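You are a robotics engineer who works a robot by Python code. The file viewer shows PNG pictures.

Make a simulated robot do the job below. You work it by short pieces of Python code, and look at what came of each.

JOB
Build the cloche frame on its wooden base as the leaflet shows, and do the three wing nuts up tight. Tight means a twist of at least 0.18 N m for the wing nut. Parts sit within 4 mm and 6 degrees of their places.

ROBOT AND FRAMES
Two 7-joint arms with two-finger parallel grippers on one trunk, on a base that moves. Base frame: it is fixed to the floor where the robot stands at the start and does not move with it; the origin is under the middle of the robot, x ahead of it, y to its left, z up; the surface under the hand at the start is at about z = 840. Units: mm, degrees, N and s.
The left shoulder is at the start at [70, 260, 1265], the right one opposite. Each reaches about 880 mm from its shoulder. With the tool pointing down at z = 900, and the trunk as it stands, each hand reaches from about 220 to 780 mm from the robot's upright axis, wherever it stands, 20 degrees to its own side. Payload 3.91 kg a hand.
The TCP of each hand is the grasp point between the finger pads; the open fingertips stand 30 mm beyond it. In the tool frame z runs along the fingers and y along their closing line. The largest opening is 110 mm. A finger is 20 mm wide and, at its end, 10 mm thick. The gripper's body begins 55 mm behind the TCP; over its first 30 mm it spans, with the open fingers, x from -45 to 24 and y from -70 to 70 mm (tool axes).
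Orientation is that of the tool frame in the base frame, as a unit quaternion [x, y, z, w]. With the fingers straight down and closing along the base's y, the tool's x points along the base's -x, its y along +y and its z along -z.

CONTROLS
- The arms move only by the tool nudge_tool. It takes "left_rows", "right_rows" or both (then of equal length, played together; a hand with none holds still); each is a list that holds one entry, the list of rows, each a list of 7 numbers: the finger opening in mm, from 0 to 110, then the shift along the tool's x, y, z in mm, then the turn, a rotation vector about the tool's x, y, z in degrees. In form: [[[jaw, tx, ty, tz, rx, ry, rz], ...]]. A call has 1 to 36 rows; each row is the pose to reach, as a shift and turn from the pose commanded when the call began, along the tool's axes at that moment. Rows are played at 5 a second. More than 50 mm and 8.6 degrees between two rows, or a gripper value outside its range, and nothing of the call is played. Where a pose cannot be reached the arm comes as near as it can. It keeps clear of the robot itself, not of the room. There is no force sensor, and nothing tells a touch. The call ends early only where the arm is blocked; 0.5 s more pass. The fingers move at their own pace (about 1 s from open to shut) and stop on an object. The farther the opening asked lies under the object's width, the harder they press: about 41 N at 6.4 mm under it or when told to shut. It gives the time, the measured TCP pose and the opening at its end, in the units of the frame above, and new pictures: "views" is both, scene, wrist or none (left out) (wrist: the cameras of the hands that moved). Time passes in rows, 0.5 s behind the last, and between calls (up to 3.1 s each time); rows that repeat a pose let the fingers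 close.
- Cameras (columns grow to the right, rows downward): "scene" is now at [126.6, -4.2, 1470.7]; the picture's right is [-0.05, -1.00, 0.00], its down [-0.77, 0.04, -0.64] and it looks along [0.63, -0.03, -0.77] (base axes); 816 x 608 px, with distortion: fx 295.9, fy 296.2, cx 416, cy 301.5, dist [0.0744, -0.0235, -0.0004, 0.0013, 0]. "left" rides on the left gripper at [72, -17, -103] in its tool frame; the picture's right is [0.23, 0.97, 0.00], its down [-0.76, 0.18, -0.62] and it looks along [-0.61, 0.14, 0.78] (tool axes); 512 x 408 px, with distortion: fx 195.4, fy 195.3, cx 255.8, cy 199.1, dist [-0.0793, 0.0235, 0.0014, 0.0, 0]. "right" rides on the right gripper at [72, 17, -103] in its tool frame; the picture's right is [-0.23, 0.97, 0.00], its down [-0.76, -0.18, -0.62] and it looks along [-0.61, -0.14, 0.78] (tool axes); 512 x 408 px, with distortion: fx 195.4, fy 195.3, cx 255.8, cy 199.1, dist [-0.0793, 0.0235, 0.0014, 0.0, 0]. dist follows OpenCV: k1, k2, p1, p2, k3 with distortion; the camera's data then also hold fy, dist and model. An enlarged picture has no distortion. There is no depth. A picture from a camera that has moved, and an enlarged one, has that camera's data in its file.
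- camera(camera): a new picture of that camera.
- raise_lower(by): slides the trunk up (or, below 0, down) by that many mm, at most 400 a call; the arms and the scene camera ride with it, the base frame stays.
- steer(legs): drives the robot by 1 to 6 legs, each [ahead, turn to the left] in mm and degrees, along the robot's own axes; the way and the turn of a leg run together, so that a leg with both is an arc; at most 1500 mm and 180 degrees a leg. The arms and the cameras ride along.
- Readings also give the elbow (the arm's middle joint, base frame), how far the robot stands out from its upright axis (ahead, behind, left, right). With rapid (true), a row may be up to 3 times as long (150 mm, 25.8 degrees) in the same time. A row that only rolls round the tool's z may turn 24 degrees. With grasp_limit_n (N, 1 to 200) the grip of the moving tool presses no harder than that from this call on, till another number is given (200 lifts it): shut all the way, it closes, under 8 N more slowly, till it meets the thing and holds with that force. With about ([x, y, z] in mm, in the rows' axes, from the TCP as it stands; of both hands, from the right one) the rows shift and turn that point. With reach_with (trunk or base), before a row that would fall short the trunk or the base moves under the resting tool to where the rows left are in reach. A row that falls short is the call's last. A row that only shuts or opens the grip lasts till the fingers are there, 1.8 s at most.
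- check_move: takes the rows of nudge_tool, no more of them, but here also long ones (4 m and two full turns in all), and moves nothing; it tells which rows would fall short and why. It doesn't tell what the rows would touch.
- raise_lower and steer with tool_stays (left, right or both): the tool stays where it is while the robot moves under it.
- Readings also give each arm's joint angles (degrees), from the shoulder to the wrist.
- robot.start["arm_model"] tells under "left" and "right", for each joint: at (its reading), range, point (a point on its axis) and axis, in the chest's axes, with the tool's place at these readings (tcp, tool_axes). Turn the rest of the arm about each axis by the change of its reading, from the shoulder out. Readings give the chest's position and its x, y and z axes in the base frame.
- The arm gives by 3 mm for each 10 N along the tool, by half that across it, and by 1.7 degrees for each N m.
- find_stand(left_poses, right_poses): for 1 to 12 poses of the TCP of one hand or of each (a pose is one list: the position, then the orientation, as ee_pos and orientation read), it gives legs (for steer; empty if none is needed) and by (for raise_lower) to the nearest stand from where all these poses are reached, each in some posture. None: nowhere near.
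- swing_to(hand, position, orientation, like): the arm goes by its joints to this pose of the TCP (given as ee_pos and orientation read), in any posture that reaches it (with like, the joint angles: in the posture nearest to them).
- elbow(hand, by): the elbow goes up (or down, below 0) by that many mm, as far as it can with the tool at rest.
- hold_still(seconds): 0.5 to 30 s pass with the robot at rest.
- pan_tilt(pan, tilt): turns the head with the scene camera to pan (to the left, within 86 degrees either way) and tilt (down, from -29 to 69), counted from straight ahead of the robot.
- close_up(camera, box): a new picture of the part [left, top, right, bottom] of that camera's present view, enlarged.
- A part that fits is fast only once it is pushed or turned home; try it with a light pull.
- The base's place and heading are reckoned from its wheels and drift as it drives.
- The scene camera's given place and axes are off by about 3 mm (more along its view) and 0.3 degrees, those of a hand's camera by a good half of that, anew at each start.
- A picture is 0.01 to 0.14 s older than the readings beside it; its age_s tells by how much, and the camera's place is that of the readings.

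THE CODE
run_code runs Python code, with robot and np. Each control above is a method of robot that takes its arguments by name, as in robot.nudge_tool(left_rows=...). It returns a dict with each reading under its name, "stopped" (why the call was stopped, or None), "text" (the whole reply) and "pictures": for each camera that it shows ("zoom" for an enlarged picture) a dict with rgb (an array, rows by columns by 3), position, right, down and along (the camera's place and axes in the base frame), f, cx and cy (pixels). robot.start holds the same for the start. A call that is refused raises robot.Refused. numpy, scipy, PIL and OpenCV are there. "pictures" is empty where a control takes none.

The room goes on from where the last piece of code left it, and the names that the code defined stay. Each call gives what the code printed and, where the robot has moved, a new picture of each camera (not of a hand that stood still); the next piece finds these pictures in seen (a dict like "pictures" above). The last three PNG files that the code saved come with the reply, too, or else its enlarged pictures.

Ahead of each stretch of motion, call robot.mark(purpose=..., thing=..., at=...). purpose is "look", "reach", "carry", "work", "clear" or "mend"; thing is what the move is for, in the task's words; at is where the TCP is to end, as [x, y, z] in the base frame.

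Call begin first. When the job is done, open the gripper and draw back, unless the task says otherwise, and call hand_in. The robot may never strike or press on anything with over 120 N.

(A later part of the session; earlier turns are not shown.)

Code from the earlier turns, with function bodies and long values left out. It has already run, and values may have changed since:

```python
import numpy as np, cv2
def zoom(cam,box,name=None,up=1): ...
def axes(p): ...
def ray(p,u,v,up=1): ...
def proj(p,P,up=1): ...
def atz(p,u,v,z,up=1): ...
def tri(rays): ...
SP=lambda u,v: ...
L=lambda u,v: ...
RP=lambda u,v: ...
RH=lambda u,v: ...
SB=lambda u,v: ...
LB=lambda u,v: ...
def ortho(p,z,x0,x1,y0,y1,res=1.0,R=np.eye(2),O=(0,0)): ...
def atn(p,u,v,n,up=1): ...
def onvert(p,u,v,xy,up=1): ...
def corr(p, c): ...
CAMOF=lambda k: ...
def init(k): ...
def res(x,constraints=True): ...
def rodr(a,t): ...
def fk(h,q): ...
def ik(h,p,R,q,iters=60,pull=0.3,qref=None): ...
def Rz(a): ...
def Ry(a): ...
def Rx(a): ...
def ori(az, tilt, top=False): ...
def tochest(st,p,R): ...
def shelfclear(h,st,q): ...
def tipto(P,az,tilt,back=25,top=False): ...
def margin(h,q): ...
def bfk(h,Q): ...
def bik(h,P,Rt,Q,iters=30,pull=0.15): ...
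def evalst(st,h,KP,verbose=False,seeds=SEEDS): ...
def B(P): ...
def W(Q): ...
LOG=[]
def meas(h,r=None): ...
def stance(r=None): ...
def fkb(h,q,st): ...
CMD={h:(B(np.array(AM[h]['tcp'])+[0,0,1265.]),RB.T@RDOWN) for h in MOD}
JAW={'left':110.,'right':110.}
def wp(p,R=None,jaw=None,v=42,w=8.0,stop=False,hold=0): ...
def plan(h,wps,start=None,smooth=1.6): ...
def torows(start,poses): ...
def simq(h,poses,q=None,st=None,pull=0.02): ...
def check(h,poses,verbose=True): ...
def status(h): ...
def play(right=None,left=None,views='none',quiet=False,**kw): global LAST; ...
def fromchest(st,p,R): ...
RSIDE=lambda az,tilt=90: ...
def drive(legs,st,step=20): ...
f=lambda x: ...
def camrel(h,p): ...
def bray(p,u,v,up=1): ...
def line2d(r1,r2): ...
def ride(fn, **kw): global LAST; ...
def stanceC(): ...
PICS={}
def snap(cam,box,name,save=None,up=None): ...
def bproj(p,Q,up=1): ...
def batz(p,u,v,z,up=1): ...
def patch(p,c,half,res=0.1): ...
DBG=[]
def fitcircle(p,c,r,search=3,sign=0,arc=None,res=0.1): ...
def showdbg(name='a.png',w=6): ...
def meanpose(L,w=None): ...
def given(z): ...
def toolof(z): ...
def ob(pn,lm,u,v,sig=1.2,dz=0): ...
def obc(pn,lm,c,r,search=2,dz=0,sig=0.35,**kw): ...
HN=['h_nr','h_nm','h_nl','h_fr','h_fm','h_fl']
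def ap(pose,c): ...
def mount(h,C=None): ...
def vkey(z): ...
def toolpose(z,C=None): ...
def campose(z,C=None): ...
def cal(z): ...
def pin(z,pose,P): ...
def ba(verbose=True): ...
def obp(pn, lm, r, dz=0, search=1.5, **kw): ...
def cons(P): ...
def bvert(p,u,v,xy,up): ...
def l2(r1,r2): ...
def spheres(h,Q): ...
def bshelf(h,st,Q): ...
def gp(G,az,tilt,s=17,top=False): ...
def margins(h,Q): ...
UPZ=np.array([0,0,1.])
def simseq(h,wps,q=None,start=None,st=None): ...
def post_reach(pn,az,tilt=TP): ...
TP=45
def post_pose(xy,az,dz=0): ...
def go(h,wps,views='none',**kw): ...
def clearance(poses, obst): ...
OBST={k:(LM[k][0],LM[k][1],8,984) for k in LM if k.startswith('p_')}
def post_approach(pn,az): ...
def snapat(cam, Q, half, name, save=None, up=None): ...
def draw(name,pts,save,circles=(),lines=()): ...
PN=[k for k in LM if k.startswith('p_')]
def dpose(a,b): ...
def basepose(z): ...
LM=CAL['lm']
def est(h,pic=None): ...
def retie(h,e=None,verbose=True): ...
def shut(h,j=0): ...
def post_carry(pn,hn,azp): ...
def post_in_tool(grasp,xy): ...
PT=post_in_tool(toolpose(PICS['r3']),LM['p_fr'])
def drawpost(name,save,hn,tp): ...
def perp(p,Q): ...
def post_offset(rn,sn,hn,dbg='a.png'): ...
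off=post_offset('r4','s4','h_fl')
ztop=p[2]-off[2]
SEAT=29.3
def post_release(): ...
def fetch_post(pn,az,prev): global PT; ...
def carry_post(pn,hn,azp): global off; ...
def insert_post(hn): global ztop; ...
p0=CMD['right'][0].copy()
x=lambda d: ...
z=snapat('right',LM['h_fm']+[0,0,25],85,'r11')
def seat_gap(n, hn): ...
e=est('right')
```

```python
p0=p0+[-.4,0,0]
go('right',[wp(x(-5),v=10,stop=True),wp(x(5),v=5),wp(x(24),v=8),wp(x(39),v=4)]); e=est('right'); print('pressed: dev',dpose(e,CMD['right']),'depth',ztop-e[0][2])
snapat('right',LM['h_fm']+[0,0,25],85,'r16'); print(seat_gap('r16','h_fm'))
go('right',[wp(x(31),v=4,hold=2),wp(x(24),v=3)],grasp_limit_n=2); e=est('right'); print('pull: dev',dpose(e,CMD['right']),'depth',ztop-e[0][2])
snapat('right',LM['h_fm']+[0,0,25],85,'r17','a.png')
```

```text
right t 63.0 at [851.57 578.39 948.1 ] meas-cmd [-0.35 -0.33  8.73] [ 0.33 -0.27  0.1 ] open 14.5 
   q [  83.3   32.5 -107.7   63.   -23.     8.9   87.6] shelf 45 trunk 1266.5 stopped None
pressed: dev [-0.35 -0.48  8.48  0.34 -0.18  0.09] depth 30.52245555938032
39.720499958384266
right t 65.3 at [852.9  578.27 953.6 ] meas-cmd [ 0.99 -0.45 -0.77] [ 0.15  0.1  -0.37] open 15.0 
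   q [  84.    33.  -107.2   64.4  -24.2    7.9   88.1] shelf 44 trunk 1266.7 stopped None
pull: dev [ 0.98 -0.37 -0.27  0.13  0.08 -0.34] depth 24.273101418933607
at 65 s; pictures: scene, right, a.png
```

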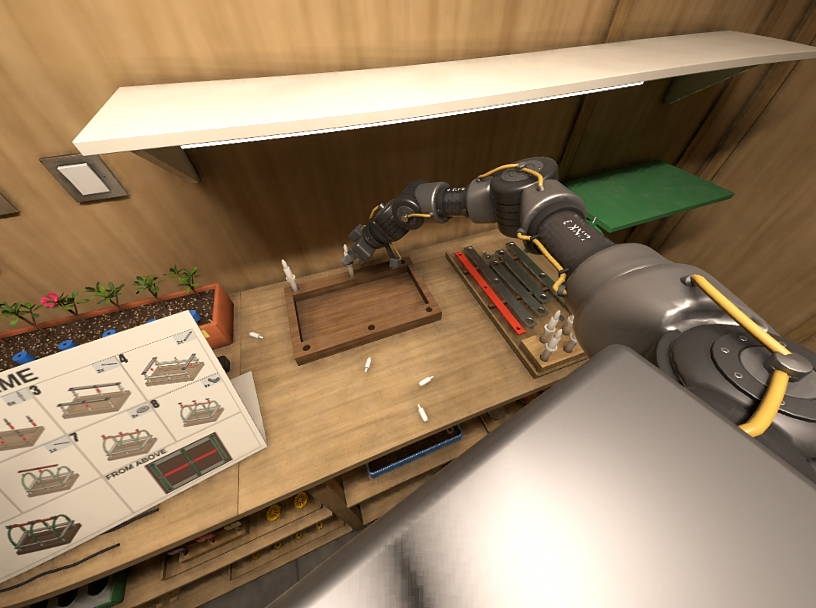

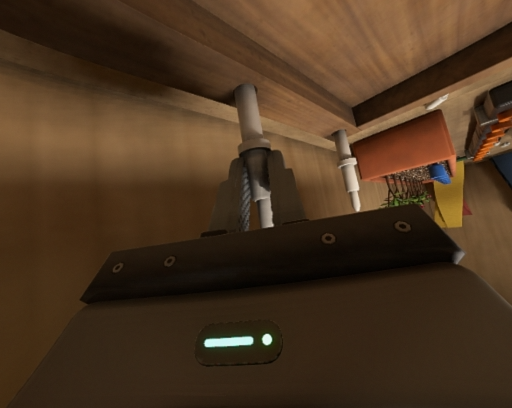

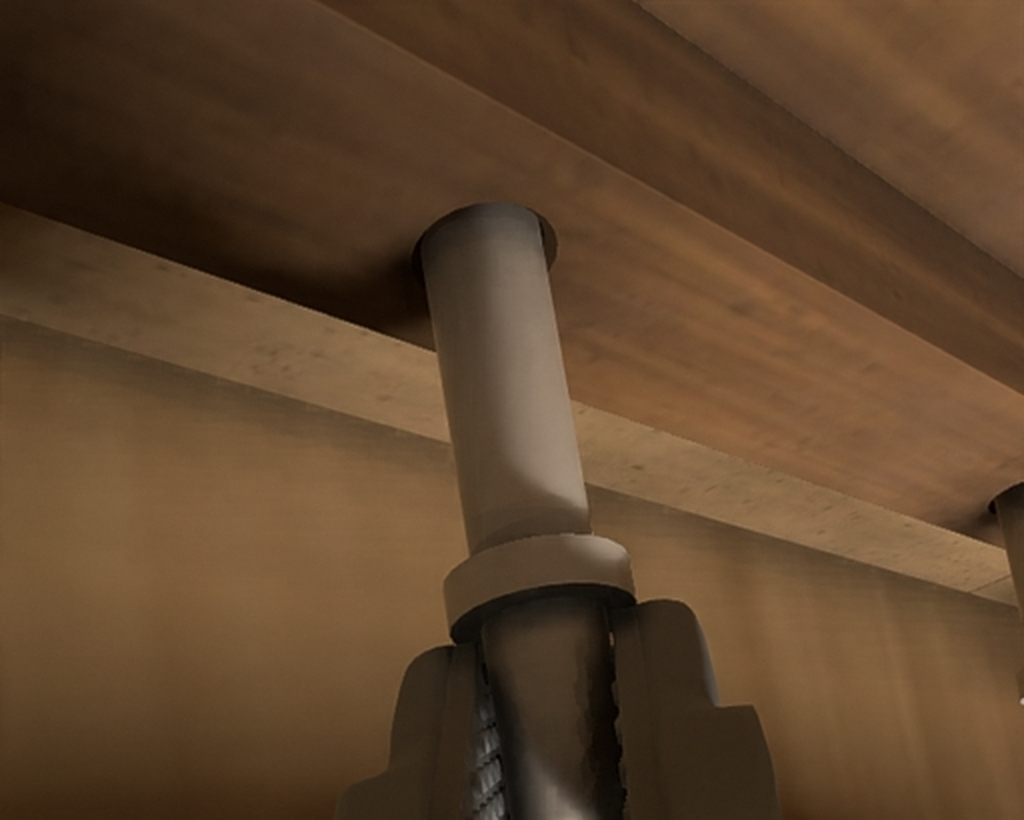

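```python
SEAT=31
def fetch_post(pn,az,prev,**kw):
    p1,R1=post_release(); OBST[prev]=(LM[prev][0],LM[prev][1],8,980)
    w,p,R=post_approach(pn,az); back=-R1[:,2]*[1,1,0]/np.sin(np.radians(TP))
    first=(plan('right',[wp(p1,v=4)]) if abs(CMD['right'][0][2]-p1[2])>3 else [])+[(CMD['right'][0] if abs(CMD['right'][0][2]-p1[2])<=3 else p1,R1,36)]; JAW['right']=36
    mid=np.array([p[0]+130,p[1]+70,1035]); lead=[wp(p1+back*48+UPZ*26,R1,v=28)]
    if p1[0]>750: lead.append(wp([700,min(p1[1]-110,480),1005],R))
    elif p1[1]>700: lead.append(wp([560,520,1010],R))
    P=plan('right',lead+[wp(mid,R)]+w+[wp(p+UPZ*1,R,32,v=14)],start=(p1,R1)); Q,E,S=simq('right',P)
    c1=clearance(P[3:],{k:v for k,v in OBST.items() if k!=pn}); c2=clearance(P,{pn:OBST[pn]}); print('rows',len(P),'err',E.max().round(1),'shelf',S.min().round(),c1,c2)
    assert E.max()<2 and S.min()>8 and c1[0]>6 and c2[0]>4
    robot.mark(purpose='reach',thing='post',at=[float(x) for x in W(p)])
    play(right=first+P,**kw)
    z=snapat('right',LM[pn]-[0,0,55],85,'g_'+pn); retie('right',est('right',z))
    draw('g_'+pn,[],'a.png',[([*LM[k][:2],923.6],12) for k in PN if k in OBST])
    global PT; PT=post_in_tool(toolpose(z),LM[pn]); print('post in tool',PT[0]); PT[0][1]=0
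def insert_post(hn):
    global ztop
    p,R=CMD['right']; p0=p-off*[1,1,0]; ztop=p[2]-off[2]; x=lambda d:[p0[0],p0[1],ztop-d]
    robot.mark(purpose='work',thing='post',at=[float(v) for v in W(x(SEAT))])
    go('right',[wp(x(-5),v=6),wp(x(5),v=5),wp(x(24),v=8),wp(x(33.5),v=5)])
    e=est('right'); print('dev',dpose(e,CMD['right']),'depth',ztop-e[0][2]); snapat('right',LM[hn]+[0,0,25],85,'i_'+hn); g=seat_gap('i_'+hn,hn); print('gap',g); return g
fetch_post('p_fm',55,'h_fm',grasp_limit_n=200)
```

```text
rows 24 err 0.0 shelf 50.0 (np.float64(11.1), 20, 'p_nm') (np.float64(7.8), 23, 'p_fm')
right t 71.7 at [439.08 144.15 953.7 ] meas-cmd [-1.29  1.14 -0.39] [-0.07  0.16  0.01] open 32.3 
   q [ 100.3  115.2 -117.4   99.9  -49.    31.1   35. ] shelf 315 trunk 1269.9 stopped None
retie [-0.08  0.1  -0.01  0.    0.02 -0.01] residual now [-0.4   0.55 -0.08 -0.09  0.2  -0.05]
post in tool [11.85 -0.88 31.14]
at 72 s; pictures: scene, right, a.png
```

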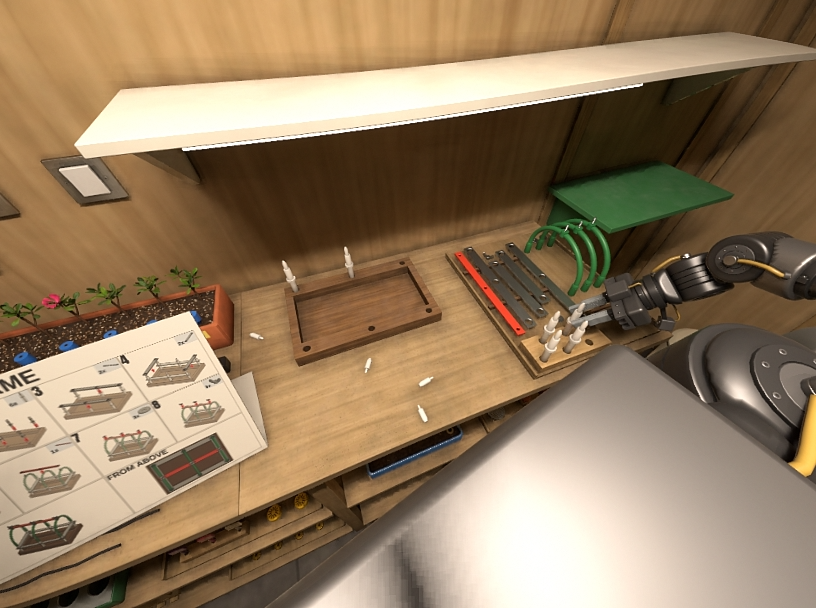

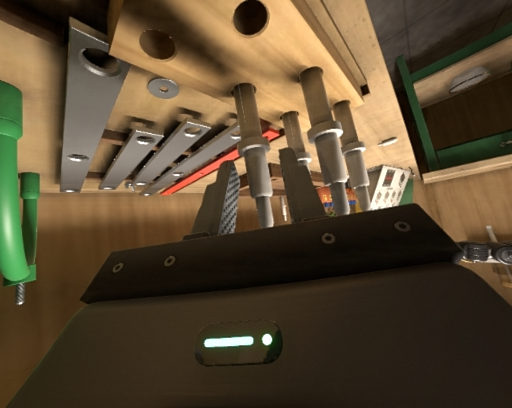

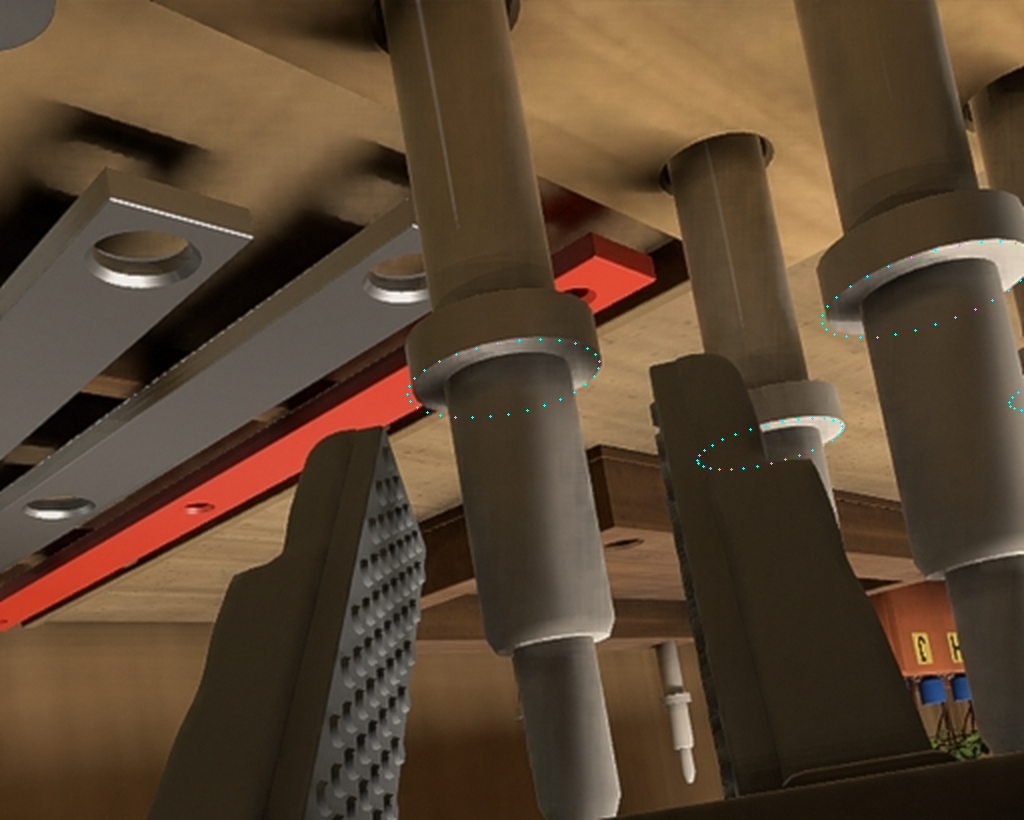

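```python
carry_post('p_fm','h_fr',45)
```

```text
rows 18 err 0.0 shelf 51.0 (np.float64(26.9), 1, 'p_nm') post axis to (np.float64(50.872712785651736), 'p_nm')
right t 76.5 at [848.82 418.79 992.  ] meas-cmd [ 1.34 -0.29 -1.09] [-0.12 -0.15  0.06] open 14.8 
   q [  88.7   49.1 -108.5   68.2  -26.4   14.7   83.7] shelf 51 trunk 1268.1 stopped None
retie [ 0.16  0.01 -0.02 -0.02 -0.02 -0.  ] residual now [ 1.13  0.06 -0.17 -0.14 -0.19  0.04]
post bottom - hole [ 1.9  -0.27 13.31] axis [-0.01  0.    1.  ]
   rh_h_fr hole [0.95 0.78 0.  ] 9.6 post [1.21 1.06 0.  ] 7.9
   sh_h_fr hole [-0.96 -0.17  0.  ] 9.6 post [-0.97 -0.6   0.  ] 7.7
correction [-0.23 -0.12  0.46] post bottom - hole [ 1.67 -0.39 13.77]
at 76 s; pictures: scene, right, b.png, c.png
```

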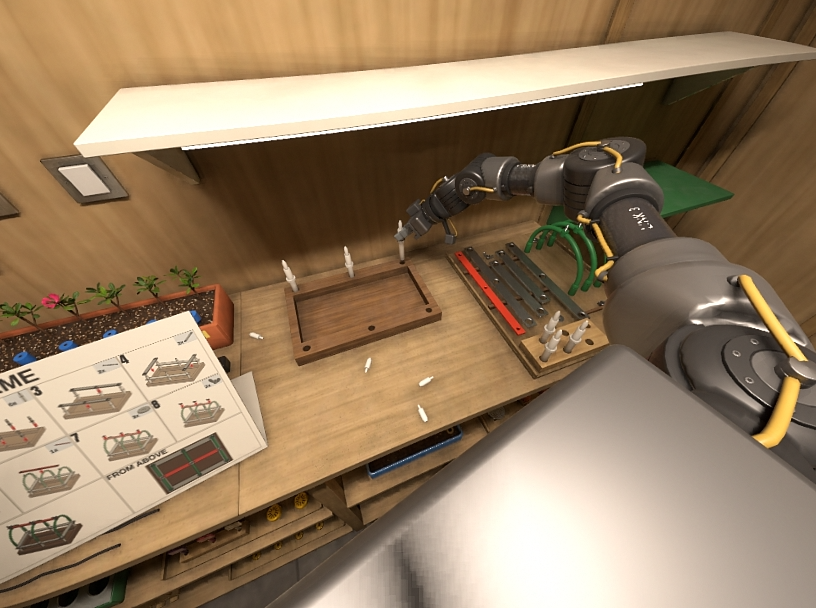

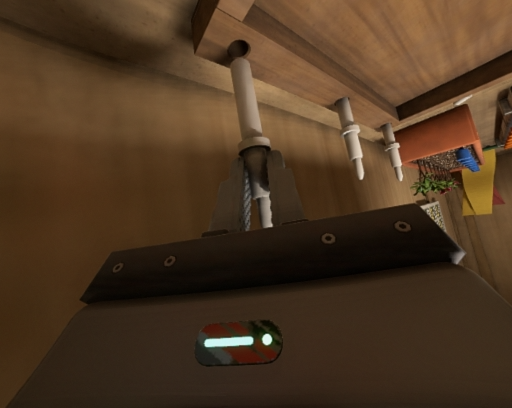

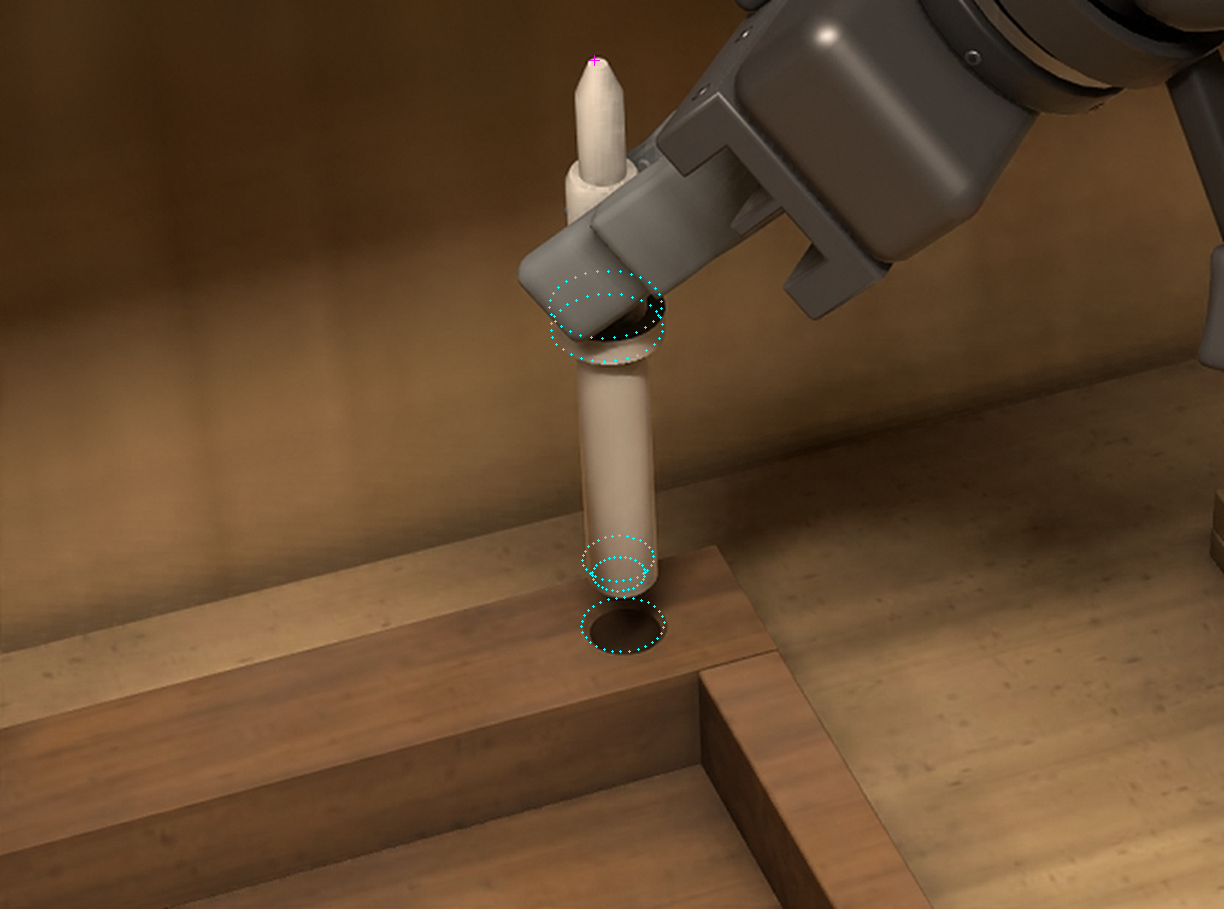

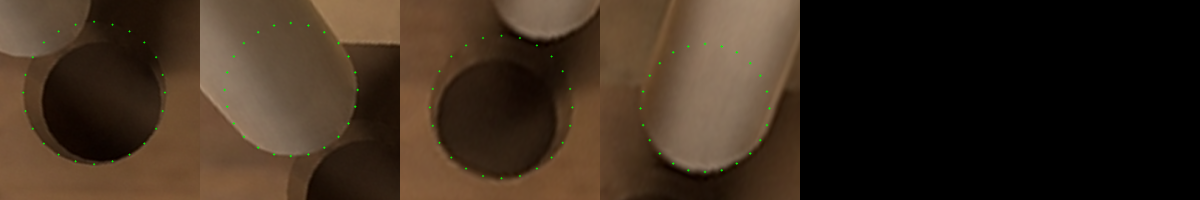

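```python
g=insert_post('h_fr')
if 38.7<g<41.2: fetch_post('p_nm',55,'h_fr')
```

```text
right t 78.7 at [846.12 418.27 950.6 ] meas-cmd [ 0.15 -1.19  4.73] [-0.05 -0.4   0.03] open 14.8 
   q [  83.5   47.5 -109.3   64.9  -21.1   15.1   82.8] shelf 54 trunk 1270.1 stopped None
dev [-0.22 -0.64  4.72 -0.07 -0.39  0.04] depth 28.775077048699927
gap 39.20170140785922
rows 21 err 0.0 shelf 58.0 (np.float64(29.0), 17, 'p_fl') (np.float64(7.8), 20, 'p_nm')
right t 83.8 at [398.62 174.48 953.4 ] meas-cmd [-0.85  0.51 -0.69] [-0.19  0.07  0.07] open 32.2 
   q [ 102.3  123.  -116.9  109.8  -52.2   26.2   35. ] shelf 345 trunk 1269.1 stopped None
retie [-0.1   0.14 -0.09 -0.   -0.   -0.01] residual now [-0.76  1.13 -0.72 -0.16  0.1   0.13]
post in tool [11.54 -1.48 30.38]
at 84 s; pictures: scene, right, a.png
```

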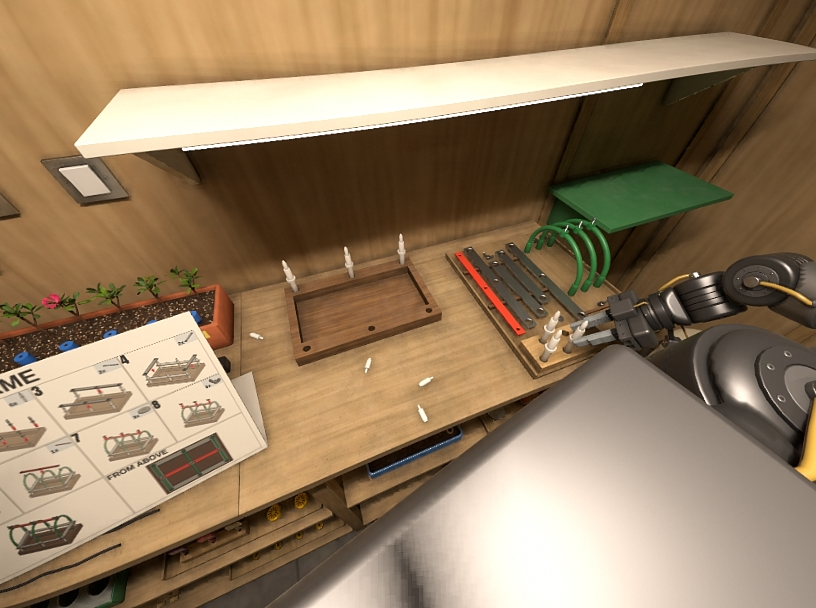

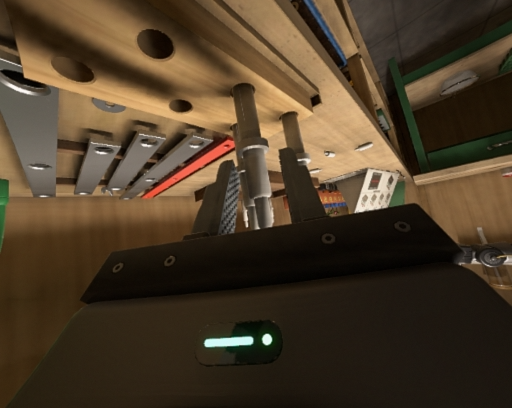

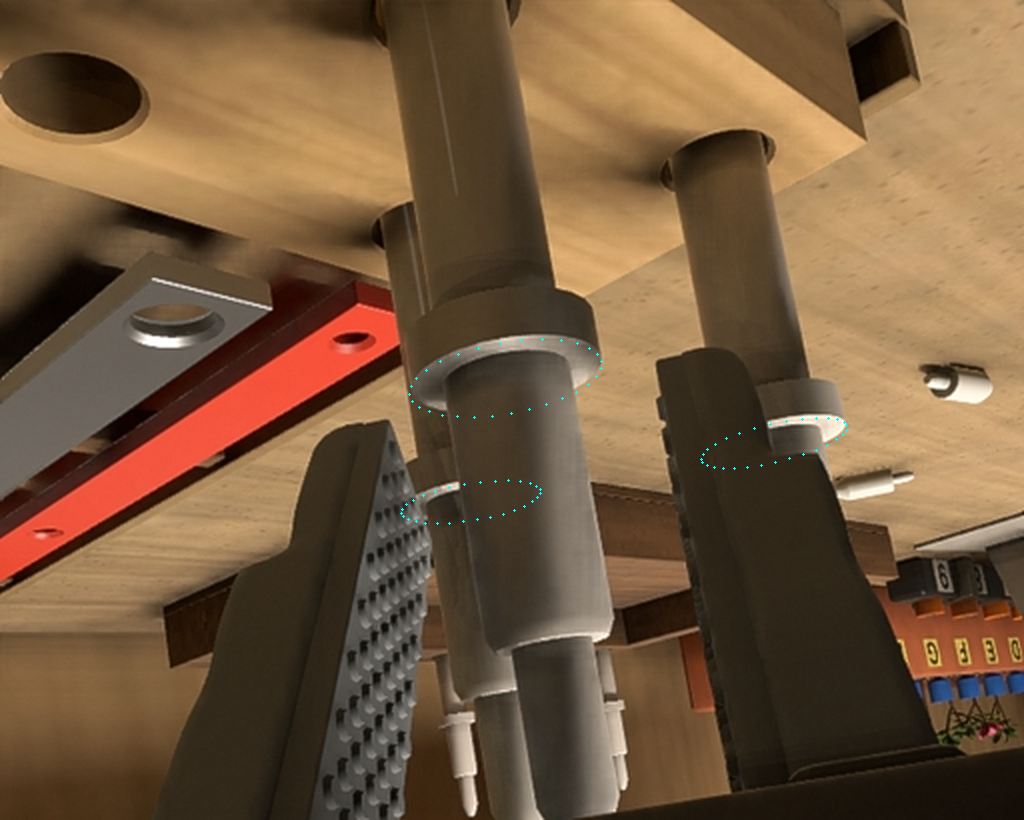

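```python
carry_post('p_nm','h_nl',60)
assert np.hypot(*off[:2])<2.8
g=insert_post('h_nl')
if 38.5<g<41.2: fetch_post('p_fl',55,'h_nl')
```

```text
rows 22 err 0.0 shelf 78.0 (np.float64(15.2), 3, 'p_fl') post axis to (np.float64(36.0925387919473), 'p_fl')
right t 89.4 at [647.89 739.91 993.  ] meas-cmd [ 0.98 -1.08 -0.09] [ 0.14  0.01 -0.13] open 14.2 
   q [  92.9   26.8 -114.4  106.6  -24.7  -22.6  108.2] shelf 71 trunk 1270.8 stopped None
retie [ 0.09 -0.07 -0.07 -0.01  0.   -0.02] residual now [ 0.67 -0.57 -0.56  0.1   0.03 -0.11]
post bottom - hole [ 0.72 -0.67 13.53] axis [-0. -0.  1.]
   rh_h_nl hole [-0.05  0.81  0.  ] 9.6 post [-0.21  0.14  0.  ] 7.8
   sh_h_nl hole [-0.54 -0.66  0.  ] 9.7 post [-0.57 -0.95  0.  ] 7.9
correction [ 0.1  -0.3  -0.33] post bottom - hole [ 0.82 -0.98 13.2 ]
right t 91.7 at [645.44 740.13 950.4 ] meas-cmd [-0.86 -1.75  4.12] [ 0.31 -0.19 -0.1 ] open 14.2 
   q [  88.4   26.  -116.3  103.6  -19.7  -23.7  103.5] shelf 79 trunk 1269.4 stopped None
dev [-0.33 -1.38  5.11  0.32 -0.17 -0.05] depth 28.38894301734672
gap 39.41026461383046
rows 24 err 0.0 shelf 80.0 (np.float64(11.3), 20, 'p_nl') (np.float64(7.9), 23, 'p_fl')
right t 97.5 at [442.84 207.17 954.8 ] meas-cmd [ 0.66 -0.6   0.71] [-0.03 -0.14  0.08] open 32.6 
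   q [ 111.9  119.1 -122.8  112.2  -52.4   20.2   41.2] shelf 313 trunk 1271.7 stopped None
retie [ 0.08  0.03  0.08 -0.01 -0.01  0.  ] residual now [ 0.79  0.35  0.85 -0.02 -0.21  0.08]
post in tool [13.1   0.61 31.37]
at 98 s; pictures: scene, right, b.png, c.png, a.png
```

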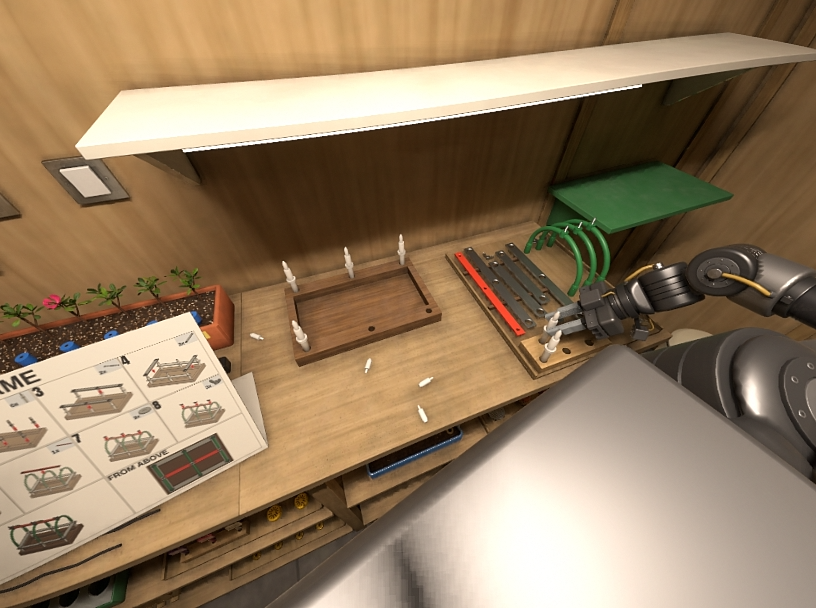

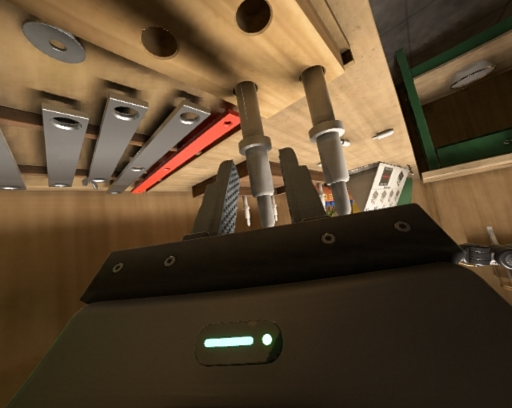

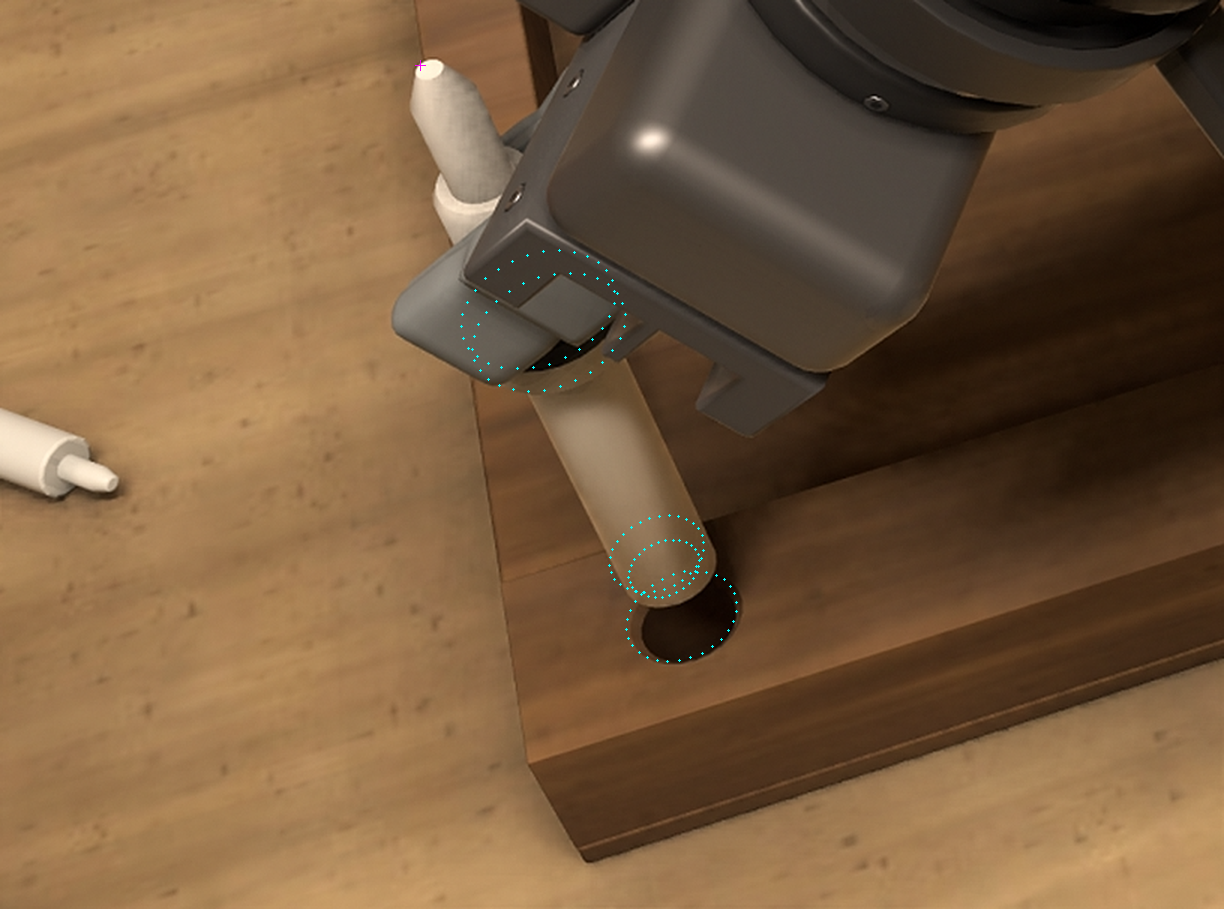

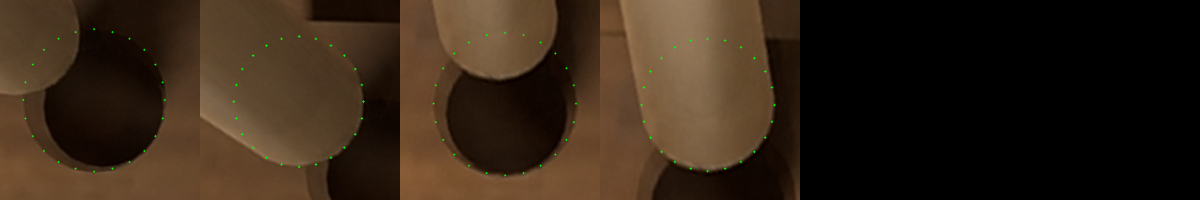

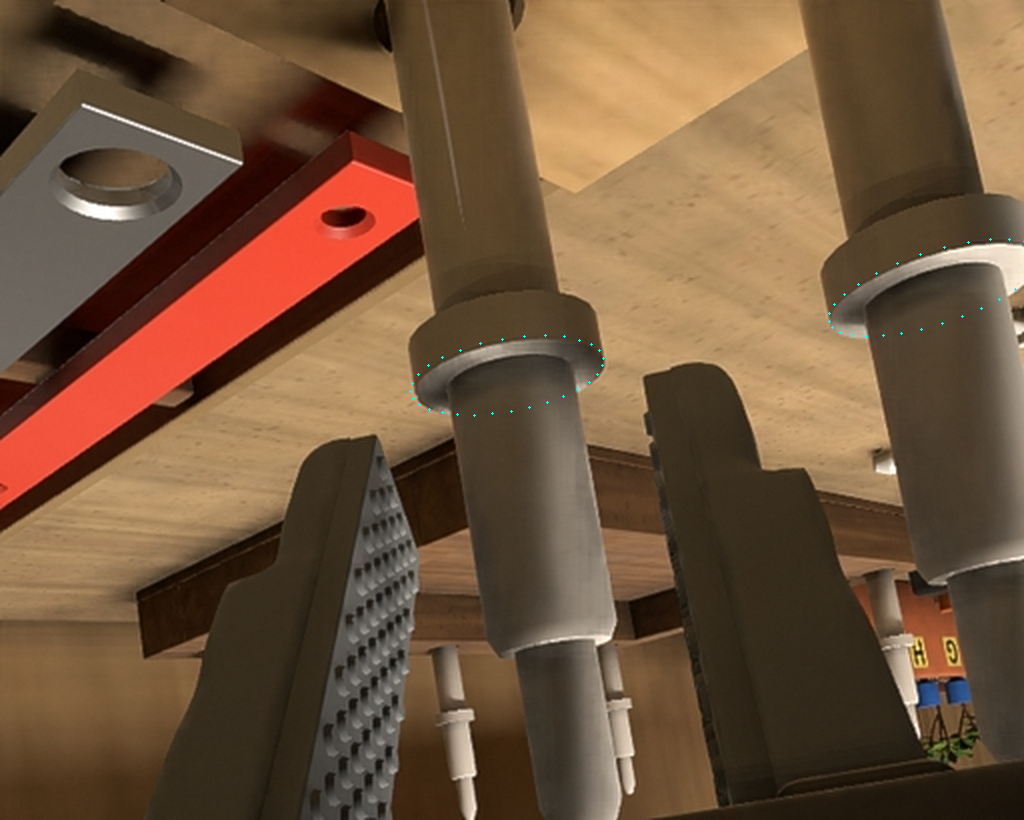

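```python
carry_post('p_fl','h_nm',60)
assert np.hypot(*off[:2])<2.8
g=insert_post('h_nm')
if 38.5<g<41.2: fetch_post('p_nl',55,'h_nm')
```

```text
rows 17 err 0.0 shelf 105.0 (np.float64(27.4), 1, 'p_nl') post axis to (np.float64(51.42871966368347), 'p_nl')
right t 102.1 at [644.   582.11 993.1 ] meas-cmd [0.29 1.04 0.01] [-0.23 -0.11 -0.17] open 14.4 
   q [  95.    51.2 -117.5  116.2  -22.1  -14.4   93.8] shelf 105 trunk 1266.5 stopped None
retie [ 0.03  0.1  -0.   -0.01 -0.01 -0.01] residual now [ 0.31  1.09  0.   -0.16 -0.12 -0.2 ]
post bottom - hole [-0.06  0.1  12.33] axis [0. 0. 1.]
   rh_h_nm hole [0.53 0.06 0.  ] 9.6 post [1.15 2.06 0.  ] 7.9
   sh_h_nm hole [-0.42 -0.21  0.  ] 9.6 post [ 0.66 -0.43  0.  ] 7.9
correction [-0.46  0.34  1.73] post bottom - hole [-0.52  0.44 14.06]
right t 104.3 at [643.5  580.09 950.4 ] meas-cmd [-0.79 -0.63  4.91] [ 0.29 -0.2  -0.01] open 14.4 
   q [  87.8   50.3 -117.8  112.2  -16.3  -15.    87.8] shelf 139 trunk 1269.3 stopped None
dev [-1.14 -0.19  4.22  0.27 -0.16 -0.04] depth 29.27993590585629
gap 39.4032727364837
rows 19 err 0.0 shelf 140.0 (np.float64(78.0), 0, 'h_nm') (np.float64(7.9), 18, 'p_nl')
right t 109.1 at [401.47 238.75 953.9 ] meas-cmd [ 0.3  -0.1  -0.19] [0.19 0.17 0.12] open 32.5 
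   q [ 108.   125.  -121.   121.8  -51.3   16.7   43.2] shelf 343 trunk 1269.6 stopped None
retie [0.08 0.04 0.03 0.01 0.01 0.  ] residual now [0.99 0.51 0.36 0.17 0.11 0.05]
post in tool [12.89  0.44 30.83]
at 109 s; pictures: scene, right, b.png, c.png, a.png
```

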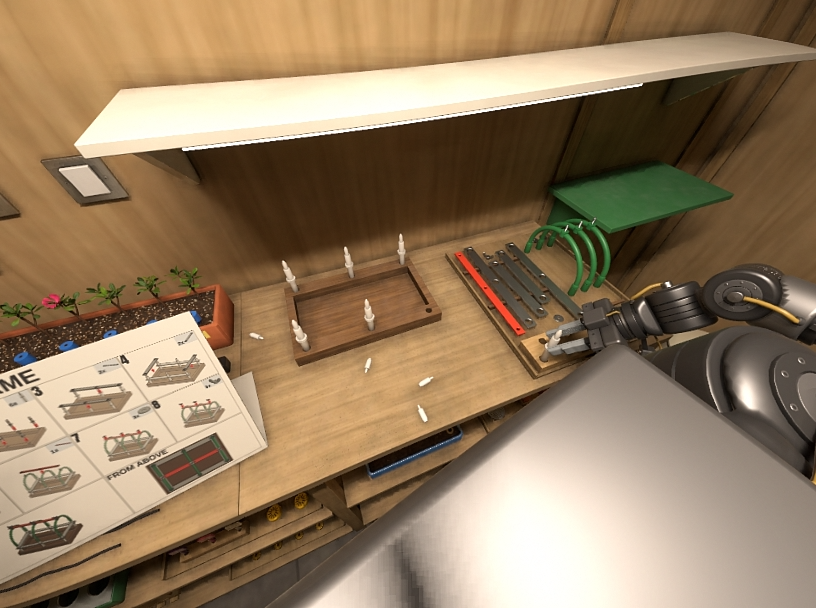

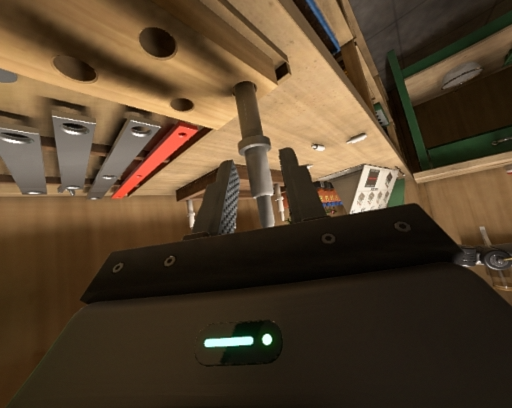

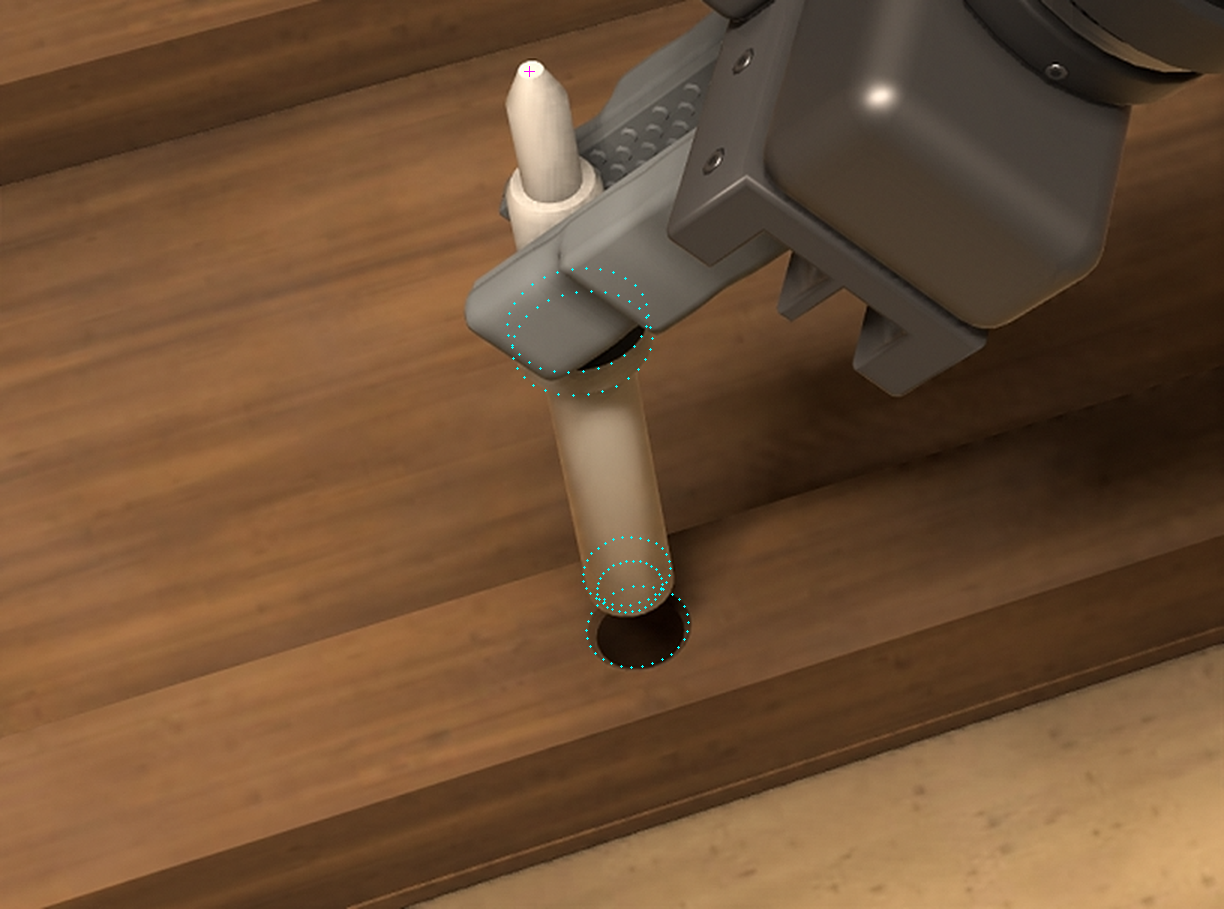

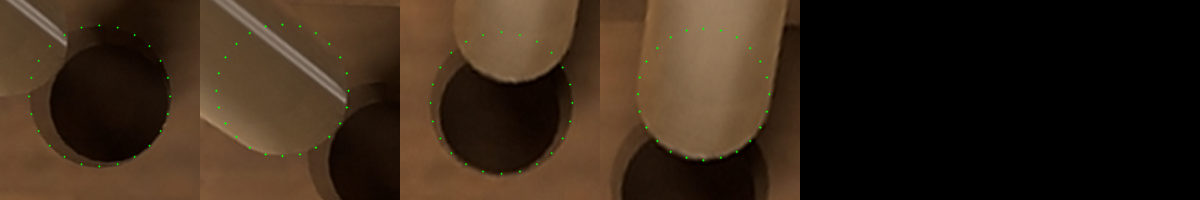

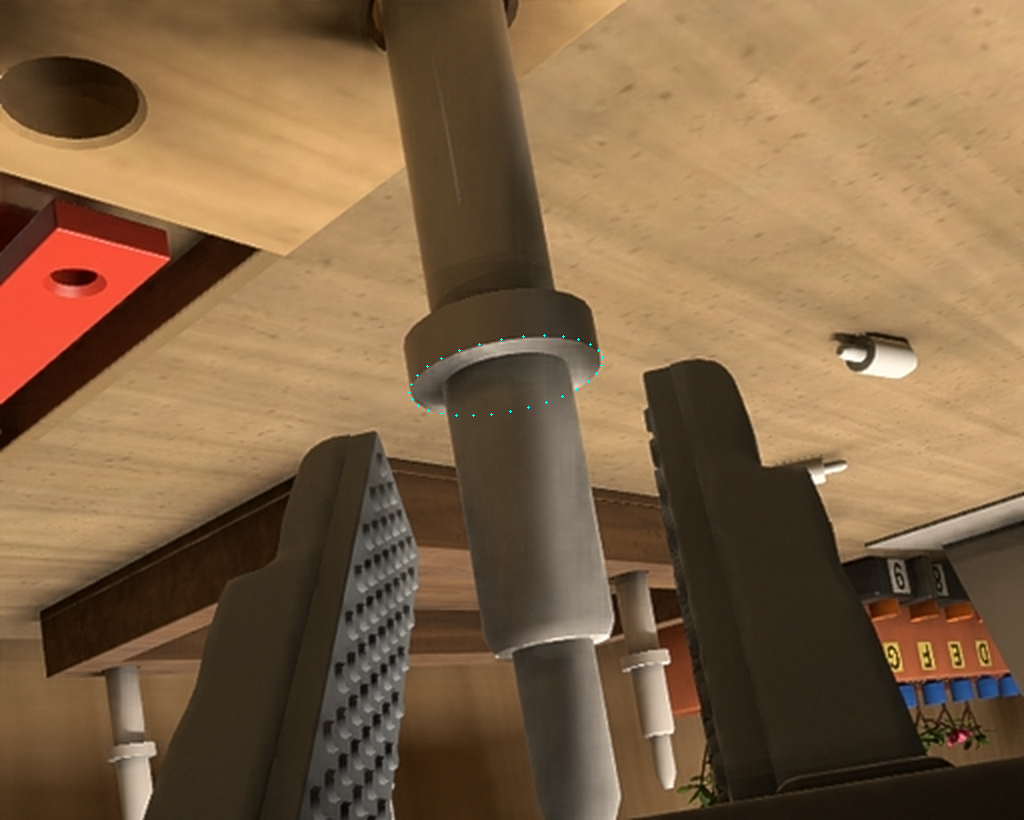

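```python
snap('scene',[265,225,455,375],'s6_base'); snap('scene',[445,225,605,345],'s6_rails')
carry_post('p_nl','h_nr',55)
assert np.hypot(*off[:2])<2.8
g=insert_post('h_nr')
for n,f in(('s6_base','a.png'),('s6_rails','b.png')): draw(n,[LM[k]+[0,0,105.5] for k in HN],f,[(LM[k],10.2) for k in LM if k[:3] in('LA_','LB_','SA_','SB_')]+[(LM[k]+[0,0,45.5],12) for k in HN])
```

```text
rows 13 err 0.0 shelf 130.0 (np.float64(134.4), 12, 'h_nm') post axis to (np.float64(160.8737213627512), 'h_nm')
right t 112.7 at [639.12 420.27 993.5 ] meas-cmd [-0.28 -1.52  0.41] [0.19 0.17 0.12] open 14.4 
   q [  99.8   73.1 -122.4  114.6  -23.    -0.6   81.3] shelf 129 trunk 1267.1 stopped None
retie [ 0.01 -0.05  0.02  0.01  0.01 -0.  ] residual now [ 0.13 -0.61  0.32  0.19  0.15  0.01]
post bottom - hole [-0.63 -1.42 13.26] axis [ 0. -0.  1.]
   rh_h_nr hole [0.91 0.57 0.  ] 9.6 post [0.9  1.74 0.  ] 7.9
   sh_h_nr hole [-0.53 -0.13  0.  ] 9.6 post [-0.73 -0.53  0.  ] 7.8
correction [-0.77  0.21  1.  ] post bottom - hole [-1.41 -1.21 14.26]
right t 114.9 at [640.04 423.11 951.4 ] meas-cmd [-0.77  0.15  6.05] [ 0.01 -0.24 -0.18] open 14.4 
   q [  92.2   70.6 -122.9  111.1  -16.    -1.9   77.7] shelf 165 trunk 1265.4 stopped None
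dev [-1.48  0.76  4.72  0.01 -0.2  -0.11] depth 28.776394271722097
gap 39.954649276517216
at 115 s; pictures: scene, right, c.png, a.png, b.png
```

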